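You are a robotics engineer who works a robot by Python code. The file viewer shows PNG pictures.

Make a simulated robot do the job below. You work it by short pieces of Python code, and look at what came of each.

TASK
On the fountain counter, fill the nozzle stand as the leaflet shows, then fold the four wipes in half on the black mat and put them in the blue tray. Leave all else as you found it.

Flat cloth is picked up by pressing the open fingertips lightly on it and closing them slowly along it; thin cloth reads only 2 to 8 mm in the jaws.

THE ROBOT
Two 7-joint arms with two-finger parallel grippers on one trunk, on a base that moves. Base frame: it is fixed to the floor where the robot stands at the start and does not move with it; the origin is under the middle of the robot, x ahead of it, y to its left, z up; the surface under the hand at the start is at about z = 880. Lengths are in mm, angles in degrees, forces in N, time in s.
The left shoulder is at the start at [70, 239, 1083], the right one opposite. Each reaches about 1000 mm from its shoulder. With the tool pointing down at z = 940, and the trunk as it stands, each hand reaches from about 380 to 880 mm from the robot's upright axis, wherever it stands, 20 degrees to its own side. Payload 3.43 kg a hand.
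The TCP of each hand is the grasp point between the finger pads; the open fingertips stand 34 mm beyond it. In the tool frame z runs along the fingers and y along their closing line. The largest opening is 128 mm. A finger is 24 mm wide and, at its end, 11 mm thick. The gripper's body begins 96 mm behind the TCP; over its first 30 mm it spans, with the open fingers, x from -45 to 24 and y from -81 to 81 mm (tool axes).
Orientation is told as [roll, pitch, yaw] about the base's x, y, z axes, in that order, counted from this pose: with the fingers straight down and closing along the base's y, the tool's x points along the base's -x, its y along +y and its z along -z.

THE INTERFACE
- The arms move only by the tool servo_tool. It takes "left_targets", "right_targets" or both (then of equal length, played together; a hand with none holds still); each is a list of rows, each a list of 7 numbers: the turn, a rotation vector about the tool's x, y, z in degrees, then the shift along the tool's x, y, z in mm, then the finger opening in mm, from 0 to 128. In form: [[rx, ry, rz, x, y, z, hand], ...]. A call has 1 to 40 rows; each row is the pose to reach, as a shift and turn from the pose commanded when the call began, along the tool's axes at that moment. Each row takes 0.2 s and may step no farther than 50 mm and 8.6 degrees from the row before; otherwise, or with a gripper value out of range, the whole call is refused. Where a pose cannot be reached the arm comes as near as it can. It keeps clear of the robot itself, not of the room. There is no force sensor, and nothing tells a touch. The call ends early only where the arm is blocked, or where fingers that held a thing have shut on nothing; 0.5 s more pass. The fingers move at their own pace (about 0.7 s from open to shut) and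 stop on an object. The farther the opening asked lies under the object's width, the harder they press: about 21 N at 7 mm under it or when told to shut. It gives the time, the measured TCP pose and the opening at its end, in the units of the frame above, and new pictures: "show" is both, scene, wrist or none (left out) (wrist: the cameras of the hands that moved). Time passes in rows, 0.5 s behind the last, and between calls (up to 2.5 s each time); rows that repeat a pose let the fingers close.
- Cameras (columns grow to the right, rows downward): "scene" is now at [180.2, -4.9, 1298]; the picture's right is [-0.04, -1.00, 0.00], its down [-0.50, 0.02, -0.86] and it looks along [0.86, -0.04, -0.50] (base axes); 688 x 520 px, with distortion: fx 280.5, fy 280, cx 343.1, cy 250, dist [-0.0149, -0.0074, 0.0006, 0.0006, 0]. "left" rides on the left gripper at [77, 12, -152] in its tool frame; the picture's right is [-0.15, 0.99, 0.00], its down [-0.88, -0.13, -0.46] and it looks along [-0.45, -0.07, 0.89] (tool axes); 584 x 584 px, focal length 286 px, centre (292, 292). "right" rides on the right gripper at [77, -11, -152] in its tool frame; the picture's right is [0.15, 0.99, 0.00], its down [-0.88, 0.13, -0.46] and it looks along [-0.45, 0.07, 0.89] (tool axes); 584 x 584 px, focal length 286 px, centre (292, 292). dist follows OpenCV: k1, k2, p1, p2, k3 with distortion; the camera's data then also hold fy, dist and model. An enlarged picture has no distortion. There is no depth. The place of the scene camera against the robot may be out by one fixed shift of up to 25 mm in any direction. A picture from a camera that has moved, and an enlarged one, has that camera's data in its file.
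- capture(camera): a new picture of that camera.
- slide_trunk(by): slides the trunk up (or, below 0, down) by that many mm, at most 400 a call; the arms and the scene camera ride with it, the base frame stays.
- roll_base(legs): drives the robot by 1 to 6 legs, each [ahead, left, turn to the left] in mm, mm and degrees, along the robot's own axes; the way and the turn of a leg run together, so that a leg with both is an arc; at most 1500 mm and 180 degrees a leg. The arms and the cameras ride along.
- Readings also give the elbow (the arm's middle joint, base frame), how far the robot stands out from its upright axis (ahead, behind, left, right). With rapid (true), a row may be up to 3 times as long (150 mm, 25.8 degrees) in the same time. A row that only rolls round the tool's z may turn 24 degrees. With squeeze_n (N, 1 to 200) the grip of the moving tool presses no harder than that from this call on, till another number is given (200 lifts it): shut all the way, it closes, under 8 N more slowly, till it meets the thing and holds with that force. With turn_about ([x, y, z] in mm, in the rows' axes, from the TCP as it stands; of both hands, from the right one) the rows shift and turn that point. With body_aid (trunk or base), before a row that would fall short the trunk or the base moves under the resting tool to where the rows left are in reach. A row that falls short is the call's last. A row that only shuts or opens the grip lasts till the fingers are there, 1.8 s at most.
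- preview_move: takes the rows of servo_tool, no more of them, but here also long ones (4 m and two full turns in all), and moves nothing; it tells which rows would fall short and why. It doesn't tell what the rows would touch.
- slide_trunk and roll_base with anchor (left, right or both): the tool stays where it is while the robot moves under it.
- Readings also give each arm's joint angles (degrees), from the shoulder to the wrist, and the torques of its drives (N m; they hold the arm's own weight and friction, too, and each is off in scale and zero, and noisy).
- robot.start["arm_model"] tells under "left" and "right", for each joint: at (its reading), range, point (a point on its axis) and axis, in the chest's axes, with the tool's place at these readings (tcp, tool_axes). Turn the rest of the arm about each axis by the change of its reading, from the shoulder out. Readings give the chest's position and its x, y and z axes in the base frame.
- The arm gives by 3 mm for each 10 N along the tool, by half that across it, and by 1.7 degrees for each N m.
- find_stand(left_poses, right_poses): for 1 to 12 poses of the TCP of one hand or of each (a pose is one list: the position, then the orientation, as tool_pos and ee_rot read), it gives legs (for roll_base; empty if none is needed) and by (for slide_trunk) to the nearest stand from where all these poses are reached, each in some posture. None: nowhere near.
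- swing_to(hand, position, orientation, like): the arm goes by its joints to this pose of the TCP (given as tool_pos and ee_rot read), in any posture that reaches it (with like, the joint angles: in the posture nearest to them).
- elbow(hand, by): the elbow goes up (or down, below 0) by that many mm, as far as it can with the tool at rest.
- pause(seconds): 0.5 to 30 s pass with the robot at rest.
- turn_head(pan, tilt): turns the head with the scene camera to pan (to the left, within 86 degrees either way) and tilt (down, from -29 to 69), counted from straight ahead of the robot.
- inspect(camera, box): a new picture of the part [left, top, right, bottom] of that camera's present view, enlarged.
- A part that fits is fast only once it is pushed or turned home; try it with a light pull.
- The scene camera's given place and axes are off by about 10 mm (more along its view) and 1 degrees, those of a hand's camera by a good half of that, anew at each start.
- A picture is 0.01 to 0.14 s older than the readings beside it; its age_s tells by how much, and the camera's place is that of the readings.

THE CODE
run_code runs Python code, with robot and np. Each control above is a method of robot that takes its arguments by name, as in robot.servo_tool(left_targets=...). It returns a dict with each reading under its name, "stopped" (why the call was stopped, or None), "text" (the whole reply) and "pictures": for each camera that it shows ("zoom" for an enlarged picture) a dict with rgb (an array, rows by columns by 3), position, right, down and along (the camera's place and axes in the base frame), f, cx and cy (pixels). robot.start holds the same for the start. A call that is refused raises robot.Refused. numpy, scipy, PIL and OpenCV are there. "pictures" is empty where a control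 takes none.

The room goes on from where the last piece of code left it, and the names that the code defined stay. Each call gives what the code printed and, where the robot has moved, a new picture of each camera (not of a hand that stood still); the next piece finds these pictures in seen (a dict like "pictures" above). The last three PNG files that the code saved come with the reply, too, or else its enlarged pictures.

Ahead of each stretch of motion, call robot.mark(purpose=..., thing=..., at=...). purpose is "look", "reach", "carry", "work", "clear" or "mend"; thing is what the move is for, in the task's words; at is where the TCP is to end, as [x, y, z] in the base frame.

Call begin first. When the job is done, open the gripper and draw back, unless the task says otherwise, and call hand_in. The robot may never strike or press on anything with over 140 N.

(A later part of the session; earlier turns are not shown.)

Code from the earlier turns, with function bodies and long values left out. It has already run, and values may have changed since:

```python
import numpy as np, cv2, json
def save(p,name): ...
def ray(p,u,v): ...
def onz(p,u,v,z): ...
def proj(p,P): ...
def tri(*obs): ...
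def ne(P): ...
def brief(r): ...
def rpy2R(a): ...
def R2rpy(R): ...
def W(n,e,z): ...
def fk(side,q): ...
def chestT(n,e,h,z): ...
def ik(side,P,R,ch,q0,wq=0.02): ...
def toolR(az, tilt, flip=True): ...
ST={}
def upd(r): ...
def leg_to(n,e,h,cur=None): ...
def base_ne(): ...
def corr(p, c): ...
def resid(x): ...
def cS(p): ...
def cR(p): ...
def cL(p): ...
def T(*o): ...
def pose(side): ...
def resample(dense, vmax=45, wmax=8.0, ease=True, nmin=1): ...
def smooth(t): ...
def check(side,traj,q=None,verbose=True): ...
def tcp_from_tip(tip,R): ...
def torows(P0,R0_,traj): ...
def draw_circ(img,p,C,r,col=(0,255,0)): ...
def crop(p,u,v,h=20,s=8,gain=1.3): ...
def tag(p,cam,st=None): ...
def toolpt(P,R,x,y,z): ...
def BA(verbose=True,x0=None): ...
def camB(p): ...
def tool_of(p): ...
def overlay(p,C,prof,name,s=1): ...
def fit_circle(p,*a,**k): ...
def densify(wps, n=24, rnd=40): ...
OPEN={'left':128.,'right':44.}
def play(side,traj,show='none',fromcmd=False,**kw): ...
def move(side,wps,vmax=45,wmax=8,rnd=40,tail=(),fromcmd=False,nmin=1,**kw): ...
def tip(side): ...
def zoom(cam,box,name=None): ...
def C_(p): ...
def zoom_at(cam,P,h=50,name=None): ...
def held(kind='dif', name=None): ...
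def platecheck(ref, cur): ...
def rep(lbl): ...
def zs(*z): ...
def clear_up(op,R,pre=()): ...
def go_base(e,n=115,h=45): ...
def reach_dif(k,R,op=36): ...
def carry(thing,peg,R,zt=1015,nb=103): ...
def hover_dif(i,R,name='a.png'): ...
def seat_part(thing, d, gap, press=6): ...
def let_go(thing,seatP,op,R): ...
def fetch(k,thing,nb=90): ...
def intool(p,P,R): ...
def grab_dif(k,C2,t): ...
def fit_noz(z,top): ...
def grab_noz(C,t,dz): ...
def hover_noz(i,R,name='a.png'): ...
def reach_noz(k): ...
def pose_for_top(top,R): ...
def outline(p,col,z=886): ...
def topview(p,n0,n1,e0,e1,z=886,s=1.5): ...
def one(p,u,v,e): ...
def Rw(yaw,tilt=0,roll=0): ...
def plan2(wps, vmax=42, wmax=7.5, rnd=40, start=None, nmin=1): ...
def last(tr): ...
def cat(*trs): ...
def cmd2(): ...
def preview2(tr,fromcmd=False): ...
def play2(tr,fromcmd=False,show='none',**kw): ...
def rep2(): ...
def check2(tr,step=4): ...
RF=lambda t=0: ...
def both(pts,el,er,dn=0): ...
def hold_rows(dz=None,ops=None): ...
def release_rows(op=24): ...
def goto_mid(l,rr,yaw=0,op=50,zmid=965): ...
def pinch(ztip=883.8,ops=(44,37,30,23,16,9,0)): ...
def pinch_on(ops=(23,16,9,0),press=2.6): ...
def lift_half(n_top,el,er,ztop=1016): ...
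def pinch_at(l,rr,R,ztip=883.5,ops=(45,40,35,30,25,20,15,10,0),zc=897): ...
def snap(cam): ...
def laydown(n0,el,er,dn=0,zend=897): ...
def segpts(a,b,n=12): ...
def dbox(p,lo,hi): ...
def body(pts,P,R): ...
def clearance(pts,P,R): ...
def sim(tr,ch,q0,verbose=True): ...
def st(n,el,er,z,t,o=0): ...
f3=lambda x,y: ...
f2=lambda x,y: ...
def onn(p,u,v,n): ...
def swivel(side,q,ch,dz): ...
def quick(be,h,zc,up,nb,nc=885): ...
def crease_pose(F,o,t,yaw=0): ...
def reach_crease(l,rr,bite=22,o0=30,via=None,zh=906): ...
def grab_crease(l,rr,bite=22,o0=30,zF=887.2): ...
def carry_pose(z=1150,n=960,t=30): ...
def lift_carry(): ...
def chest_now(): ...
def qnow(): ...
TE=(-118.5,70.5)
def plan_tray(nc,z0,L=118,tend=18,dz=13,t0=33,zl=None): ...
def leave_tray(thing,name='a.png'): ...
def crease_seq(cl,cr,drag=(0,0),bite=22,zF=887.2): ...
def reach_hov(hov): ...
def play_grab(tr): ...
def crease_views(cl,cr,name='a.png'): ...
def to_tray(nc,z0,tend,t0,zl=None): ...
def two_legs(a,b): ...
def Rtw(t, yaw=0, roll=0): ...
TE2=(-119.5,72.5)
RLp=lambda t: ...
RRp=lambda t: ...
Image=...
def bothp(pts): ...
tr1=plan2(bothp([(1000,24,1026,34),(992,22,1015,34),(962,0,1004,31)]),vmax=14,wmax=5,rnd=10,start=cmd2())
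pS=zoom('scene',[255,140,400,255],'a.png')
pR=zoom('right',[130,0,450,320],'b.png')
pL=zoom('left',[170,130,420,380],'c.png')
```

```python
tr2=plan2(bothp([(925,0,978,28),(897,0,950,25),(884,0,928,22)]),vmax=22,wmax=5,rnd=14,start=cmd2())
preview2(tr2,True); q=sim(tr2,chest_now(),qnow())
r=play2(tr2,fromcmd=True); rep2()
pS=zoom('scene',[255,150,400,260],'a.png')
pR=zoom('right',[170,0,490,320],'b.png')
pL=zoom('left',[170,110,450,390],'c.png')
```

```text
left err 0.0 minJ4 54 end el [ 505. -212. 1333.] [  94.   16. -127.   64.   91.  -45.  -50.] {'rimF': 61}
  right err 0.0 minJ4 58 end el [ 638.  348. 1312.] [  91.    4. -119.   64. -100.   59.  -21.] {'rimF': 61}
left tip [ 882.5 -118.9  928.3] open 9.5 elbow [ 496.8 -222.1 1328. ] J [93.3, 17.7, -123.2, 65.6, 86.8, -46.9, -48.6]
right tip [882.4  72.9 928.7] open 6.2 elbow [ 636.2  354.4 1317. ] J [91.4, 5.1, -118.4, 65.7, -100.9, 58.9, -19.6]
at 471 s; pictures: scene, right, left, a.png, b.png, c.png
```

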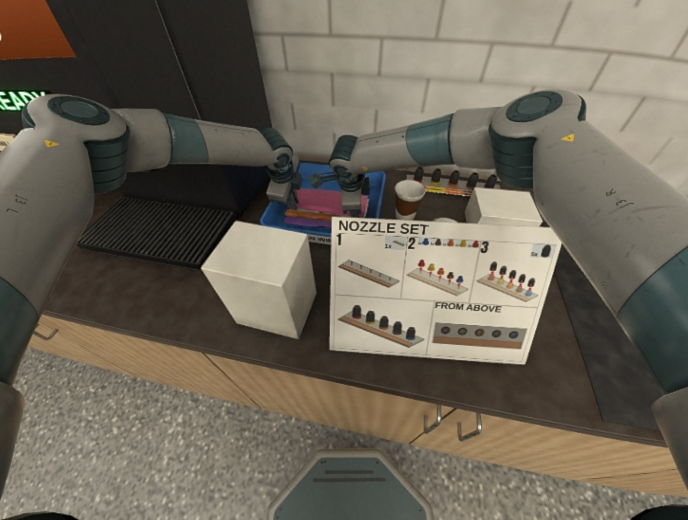

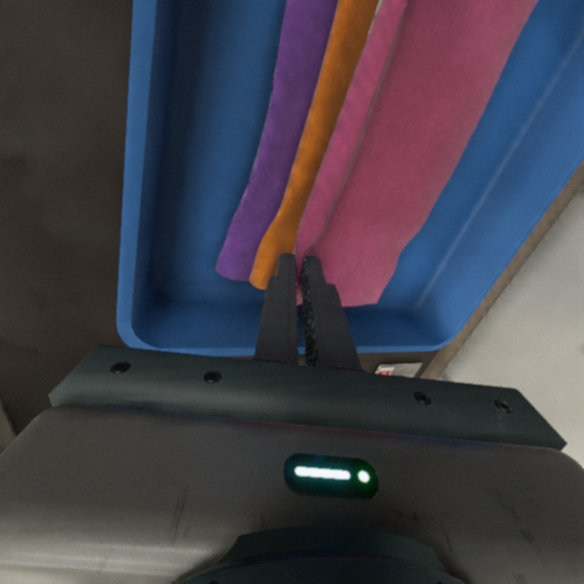

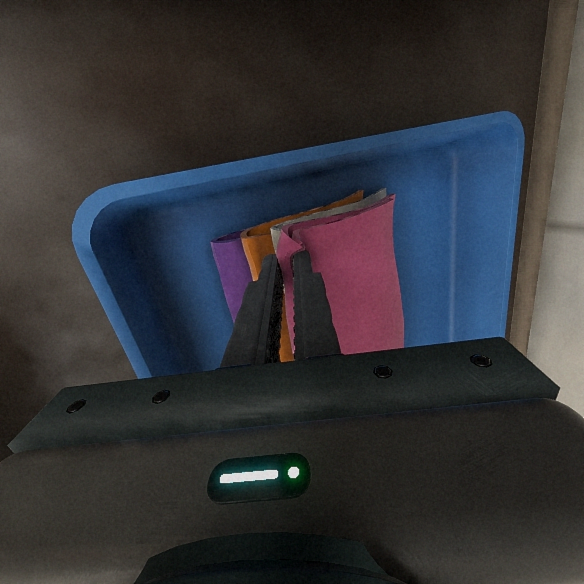

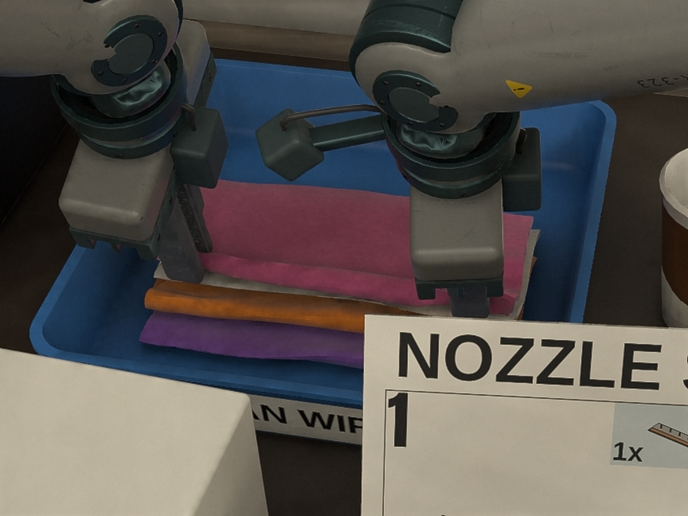

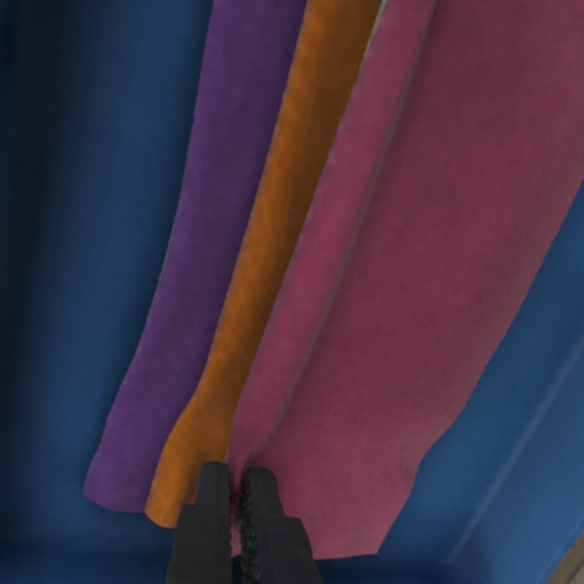

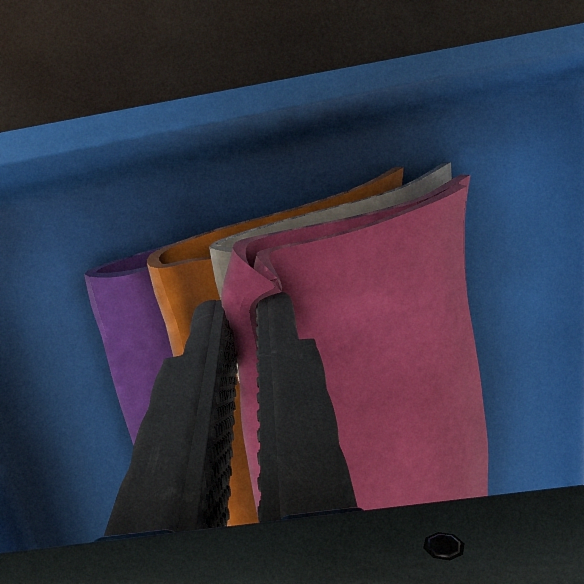

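```python
tr3=plan2(bothp([(873,0,926,25)]),vmax=8,wmax=3,start=cmd2())
r=play2(tr3,fromcmd=True); rep2()
pL=zoom('left',[170,110,450,390],'c.png')
pR=zoom('right',[190,130,450,390],'b.png')
```

```text
left tip [ 872.8 -119.6  926.1] open 9.2 elbow [ 488.  -239.9 1327. ] J [92.9, 20.5, -122.1, 71.5, 78.5, -45.9, -41.5]
right tip [873.   72.6 926.9] open 6.2 elbow [ 636.5  356.6 1327. ] J [92.7, 5.2, -121.4, 70.8, -105.2, 57.2, -12.2]
at 473 s; pictures: scene, right, left, c.png, b.png
```

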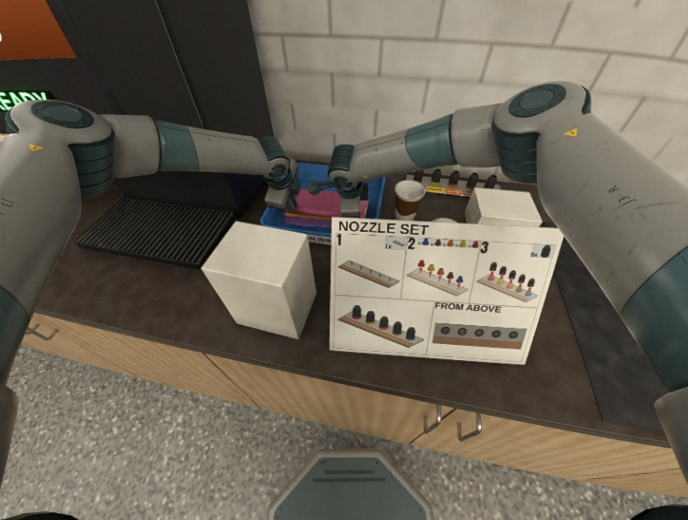

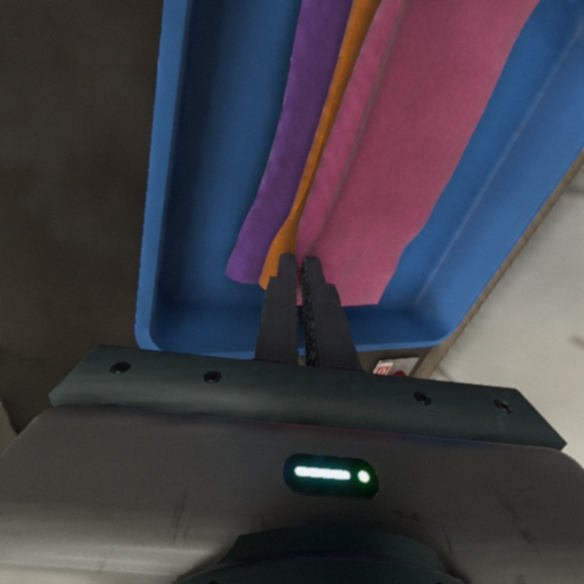

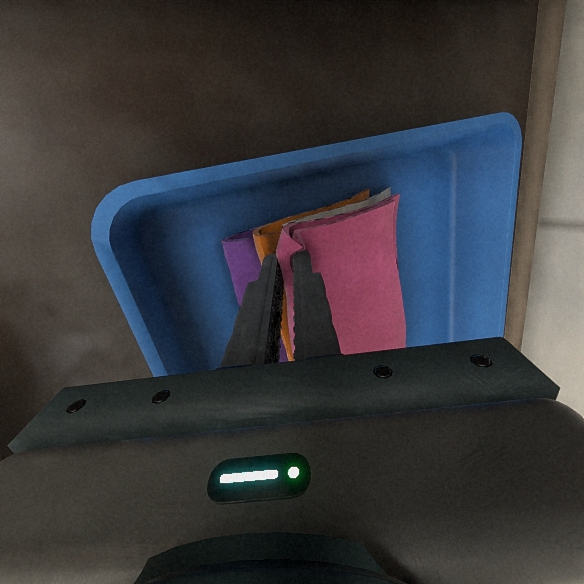

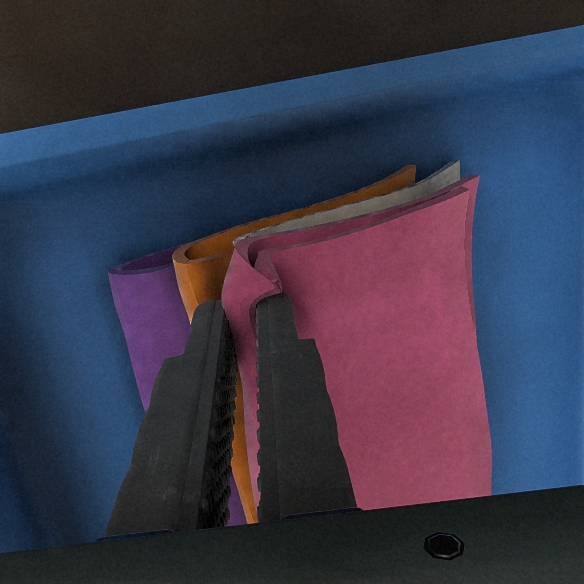

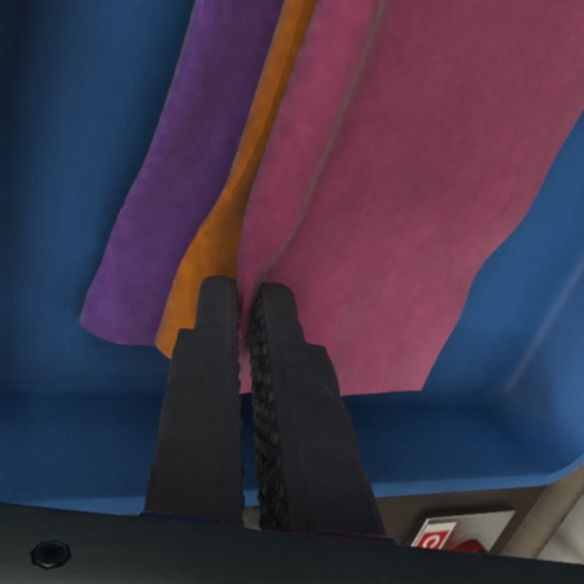

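```python
robot.mark(purpose='clear',thing='pink wipe',at=list(W(850,70,1075)))
rel=release_rows(22)
up=plan2({'left':[(W(860,TE2[0],1045),RLp(18),30)],'right':[(W(860,TE2[1],1045),RRp(18),30)]},vmax=36,start=last(rel))
trr=cat(rel,up)
preview2(trr,True); q=sim(trr,chest_now(),qnow())
r=play2(trr,fromcmd=True); rep2()
a=topview(snap('left'),760,1110,-200,160,z=900,s=1.6); b=topview(snap('right'),760,1110,-200,160,z=900,s=1.6)
Image.fromarray(np.clip(np.hstack([a,b])*1.4,0,255).astype(np.uint8)).save('c.png')
pS=zoom('scene',[255,150,400,260],'a.png')
pL=zoom('left',[220,170,420,370],'b.png')
```

```text
left err 0.0 minJ4 70 end el [ 484. -241. 1391.] [ 102.   21. -117.   70.   93.  -61.  -53.] {'disp': 64, 'cocoa': 59, 'rimF': 47}
  right err 0.0 minJ4 70 end el [ 635.  364. 1390.] [ 101.    7. -114.   70.  -90.   68.  -24.] {'rimF': 47, 'leaf': 63}
left tip [ 859.5 -119.7 1045.4] open 29.2 elbow [ 477.9 -244.3 1394. ] J [102.0, 21.6, -116.7, 71.6, 92.7, -60.8, -52.4]
right tip [ 859.1   72.8 1045.5] open 29.5 elbow [ 633.   370.2 1394. ] J [101.3, 7.1, -114.0, 71.2, -90.7, 68.3, -22.9]
at 480 s; pictures: scene, right, left, c.png, a.png, b.png
```

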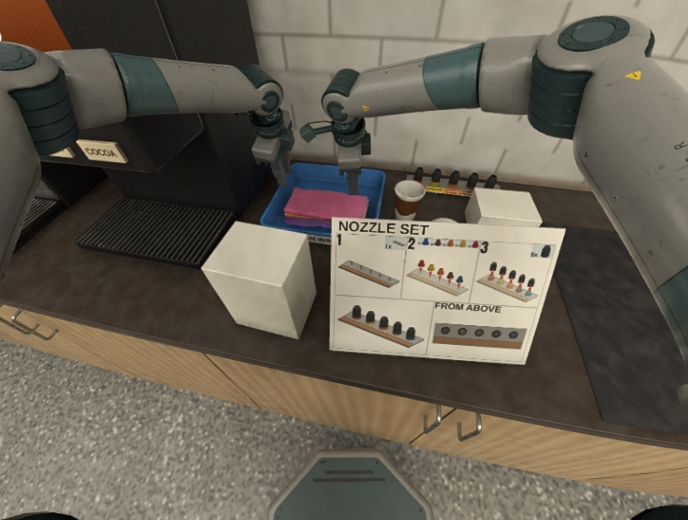

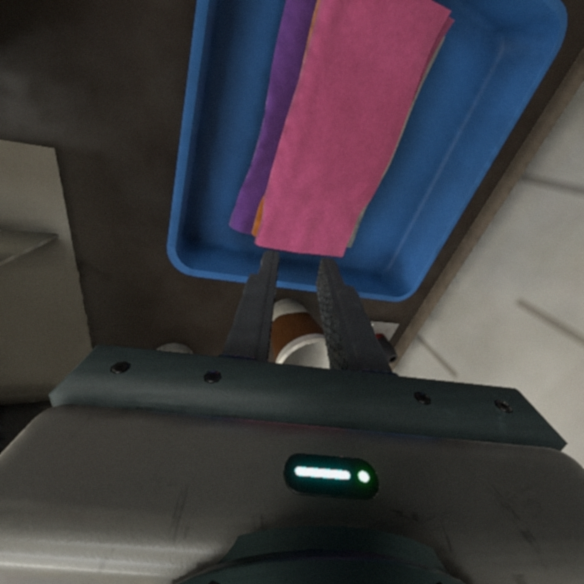

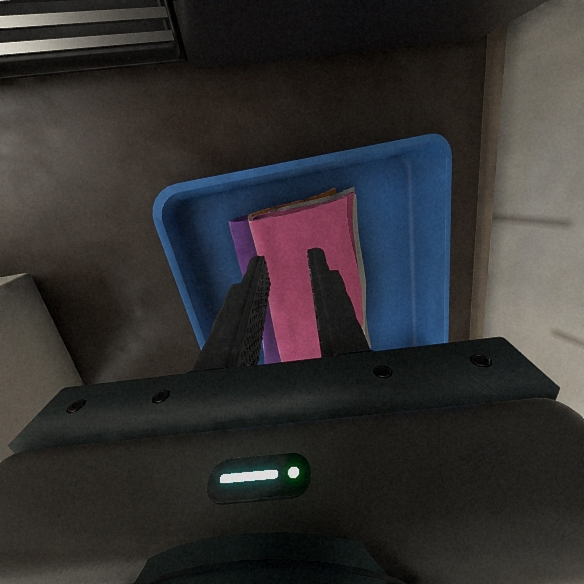

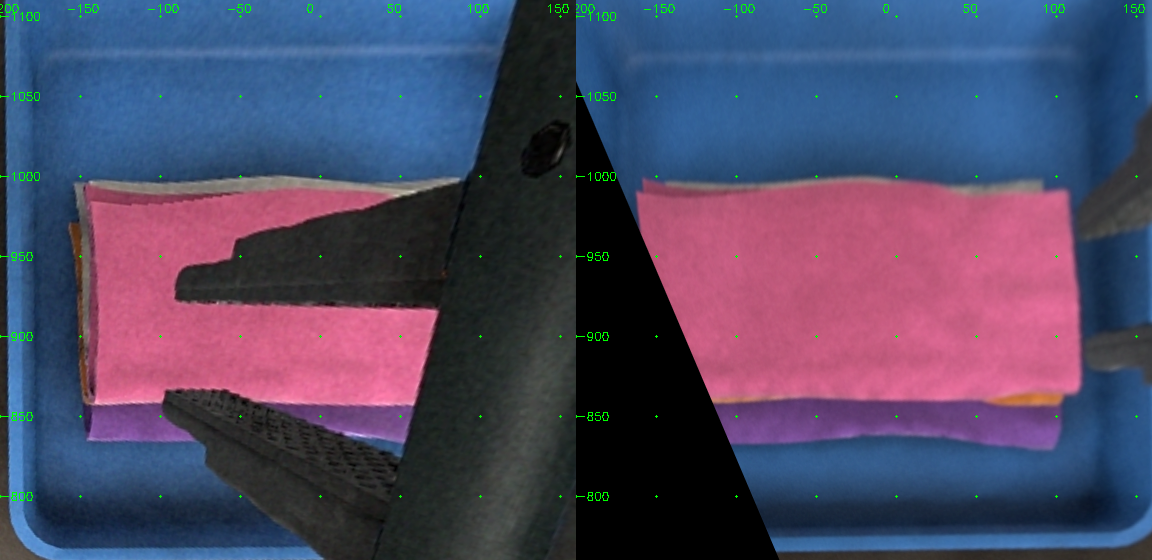

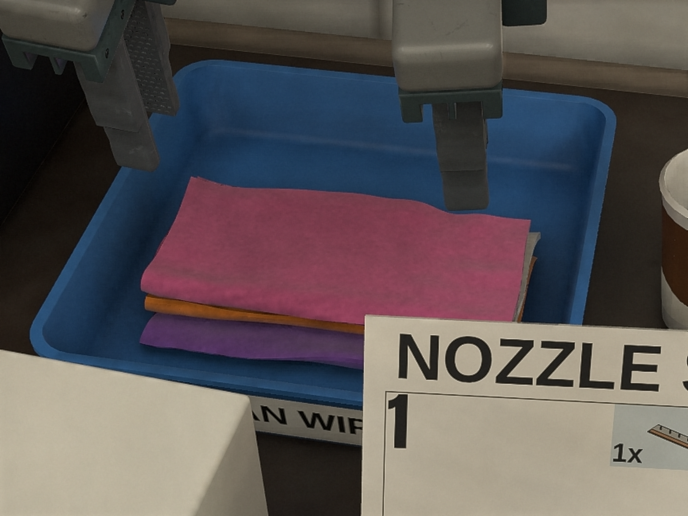

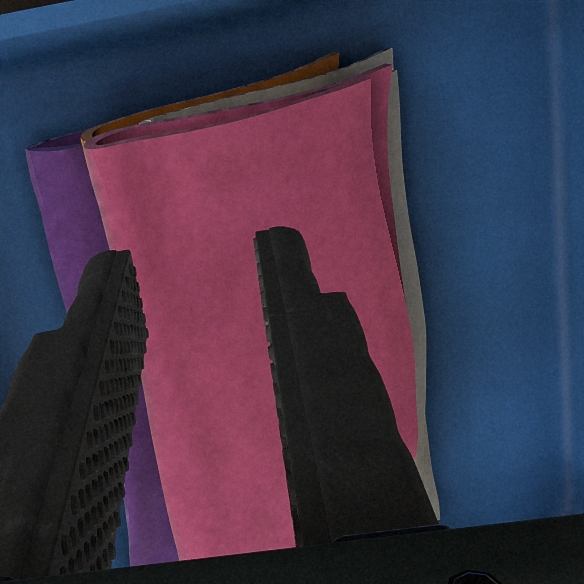

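```python
pS=zoom('scene',[400,150,515,215],'a.png')
pS2=zoom('scene',[325,210,570,370],'b.png')
from PIL import Image
p0=robot.start['pictures']['scene']; Image.fromarray(p0['rgb']).save('c.png')
print(ST.get('chest'), [k for k in ST.keys()])
for n,z,t,eL,eR in [(790,1200,30,-100,120),(800,1190,35,-90,130),(760,1210,40,-90,130)]:
    tb=plan2({'left':[(W(n+50,(eL+TE2[0])/2,z-50),RLp((t+18)/2),60),(W(n,eL,z),RLp(t),80)],'right':[(W(n+50,(eR+TE2[1])/2,z-50),RRp((t+18)/2),60),(W(n,eR,z),RRp(t),80)]},vmax=36,start=cmd2())
    print(n,z,t,len(tb['left'])); preview2(tb,True); sim(tb,chest_now(),qnow())
```

```text
None ['stopped', 'clock', 'left_tool_pos', 'left_ee_rot', 'left_opening', 'left_joint angles', 'left_joint torques', 'left_elbow', 'right_tool_pos', 'right_ee_rot', 'right_opening', 'right_joint angles', 'right_joint torques', 'right_elbow', "left joints allow a turn about the tool's z of", "right joints allow a turn about the tool's z of", 'trunk travel left (down, up)', 'robot x, y, heading', 'stands out', 'chest position', 'chest axes', 'head pan, tilt']
790 1200 30 7
  left err 0.0 minJ4 73 end el [ 405. -300. 1490.] [ 118.   32. -115.   98.   85.  -63.  -35.] {'cocoa': 60}
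  right err 0.0 minJ4 72 end el [ 603.  452. 1512.] [ 119.   17. -112.  100.  -96.   73.   -6.] {}
800 1190 35 7
  left err 0.0 minJ4 73 end el [ 409. -302. 1482.] [ 117.   32. -116.  102.   77.  -59.  -28.] {'cocoa': 60}
  right err 0.0 minJ4 72 end el [ 604.  463. 1507.] [ 118.   19. -114.  104. -104.   71.   -1.] {}
760 1210 40 8
  left err 0.0 minJ4 74 end el [ 378. -328. 1489.] [ 120.   37. -115.  113.   69.  -61.  -20.] {'cocoa': 60}
  right err 0.0 minJ4 73 end el [ 593.  465. 1528.] [ 121.   19. -113.  114. -108.   74.    9.] {}
at 480 s; pictures: scene, a.png, b.png, c.png
```

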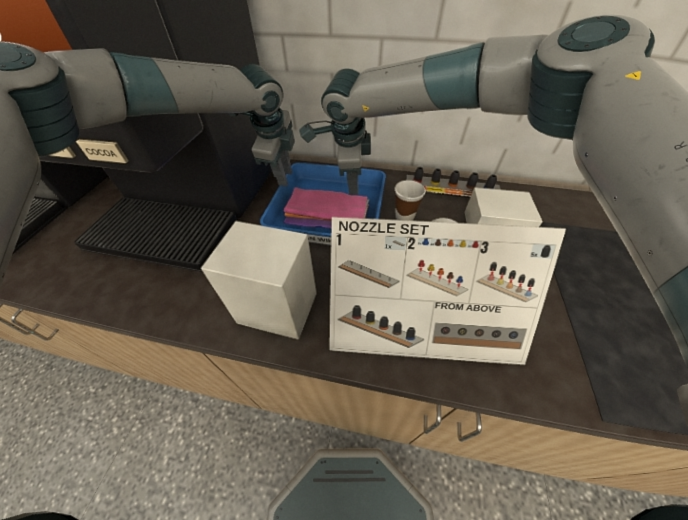

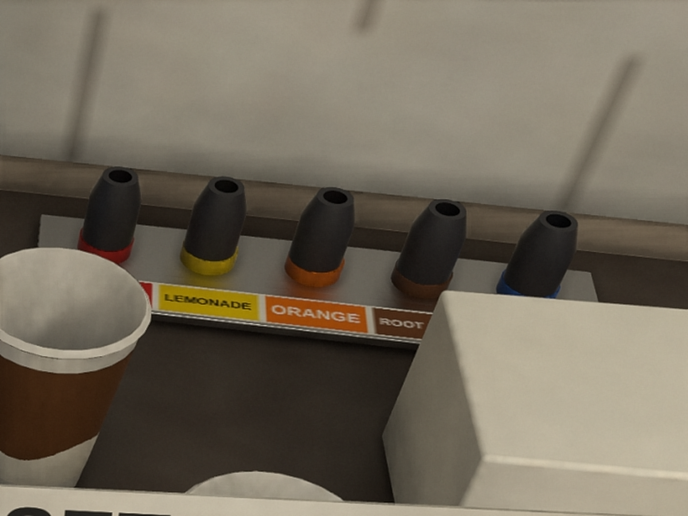

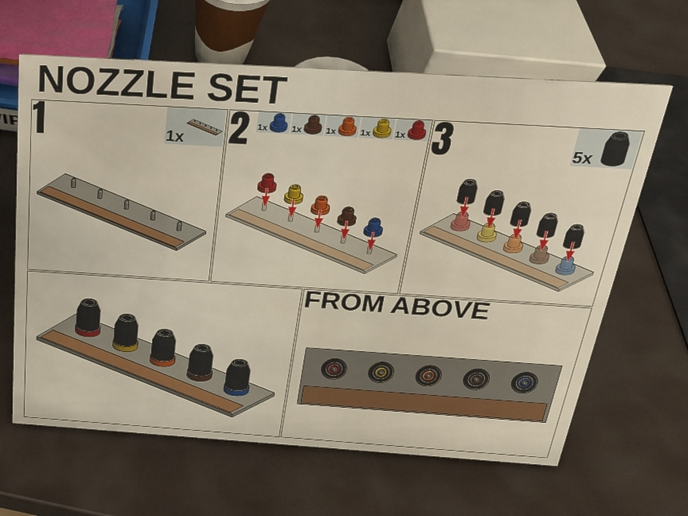

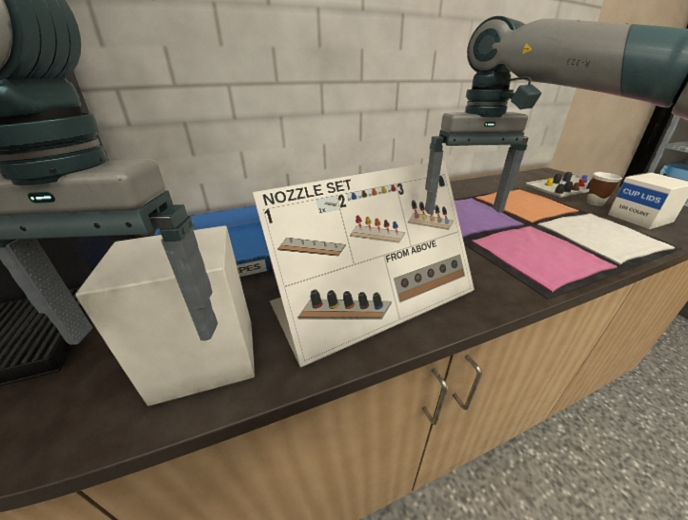

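```python
n,z,t,eL,eR=800,1190,26,-100,110
tb=plan2({'left':[(W(n+45,(eL+TE2[0])/2,z-60),RLp((t+18)/2),60),(W(n,eL,z),RLp(t),90)],'right':[(W(n+45,(eR+TE2[1])/2,z-60),RRp((t+18)/2),60),(W(n,eR,z),RRp(t),90)]},vmax=36,start=cmd2())
preview2(tb,True); sim(tb,chest_now(),qnow())
robot.mark(purpose='clear',thing='wipes in the blue tray',at=list(tb['right'][-1][0]))
r=play2(tb,fromcmd=True); rep2()
pn=snap('scene'); p0=robot.start['pictures']['scene']; p0['cam']='scene'
for name,a,b in [('leaflet BL',(302,366),(330,350)),('leaflet BR',(474,291),(526,364)),('leaflet TL',(253,192),(331,218)),('leaflet TR',(450,174),(565,228)),('box front bottom right',(254,379),(298,338))]:
    try: print(name,T((C_(p0),*a),(C_(pn),*b)))
    except Exception as ex: print(name,ex)
pS=zoom('scene',[255,150,400,260],'a.png')
```

```text
left err 0.0 minJ4 72 end el [ 420. -287. 1485.] [ 117.   29. -115.   93.   90.  -64.  -40.] {'cocoa': 60}
  right err 0.0 minJ4 72 end el [ 608.  437. 1500.] [ 117.   15. -111.   94.  -92.   73.  -11.] {}
left tip [ 799.5  -99.5 1190.1] open 90.2 elbow [ 414.8 -285.6 1490. ] J [117.7, 29.4, -115.5, 93.6, 89.5, -64.2, -39.1]
right tip [ 799.4  111.3 1190.2] open 90.5 elbow [ 604.   440.7 1504. ] J [117.2, 15.7, -111.5, 94.6, -91.7, 73.4, -10.6]
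leaflet BL (array([470.4,  94. , 893.1]), array([0.7, 0.7]))
leaflet BR (array([533. , 517.2, 874.7]), array([1.4, 1.4]))
leaflet TL (array([ 615.7,   73.4, 1148.9]), array([0.3, 0.3]))
leaflet TR (array([ 716.7,  531.9, 1102.9]), array([11.1, 11.1]))
box front bottom right (array([487.2,  14. , 878.2]), array([0.7, 0.7]))
at 482 s; pictures: scene, right, left, a.png
```

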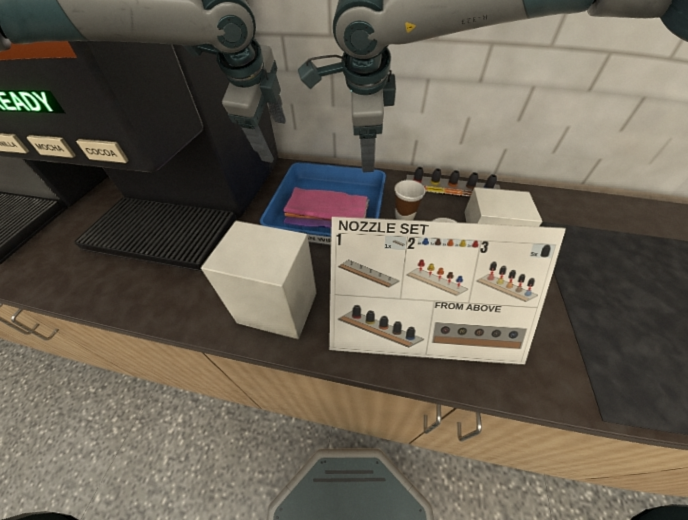

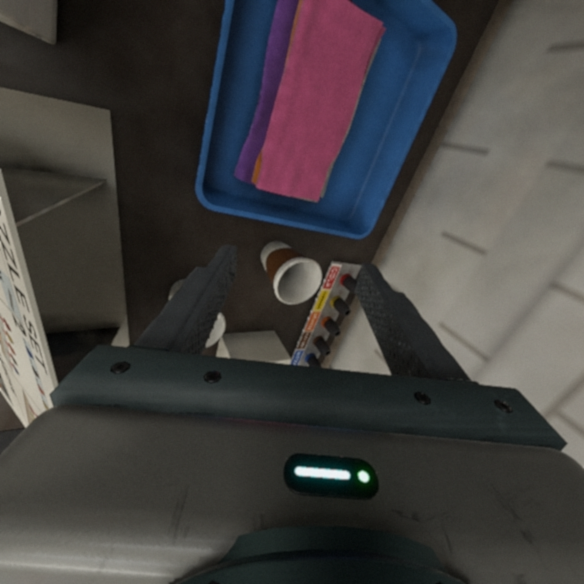

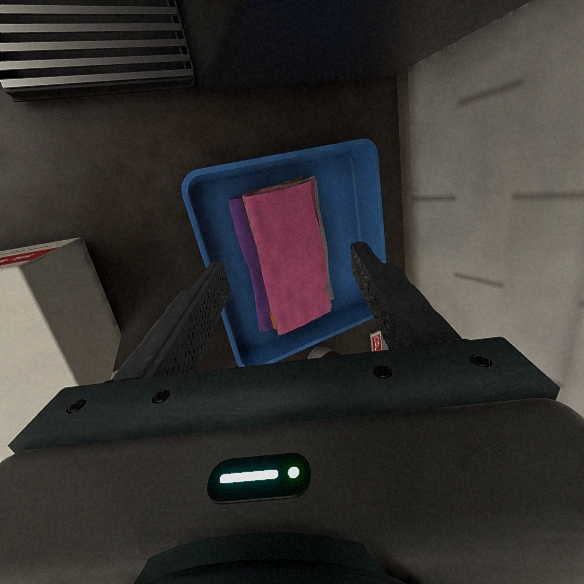

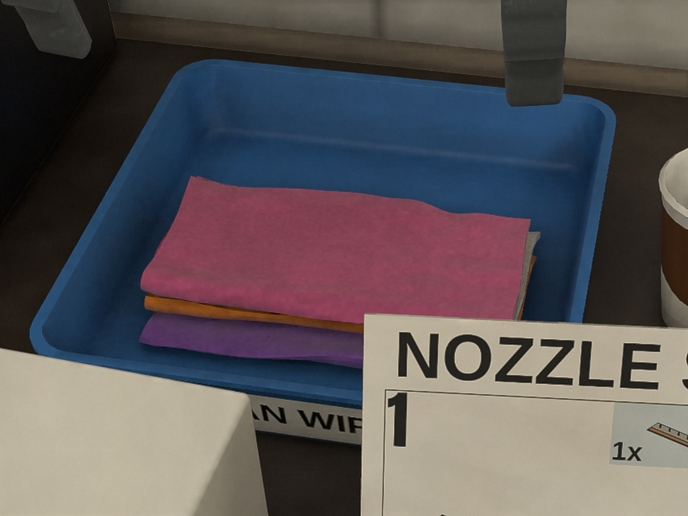

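Request:
hand_in()

```text
Handed in.
```

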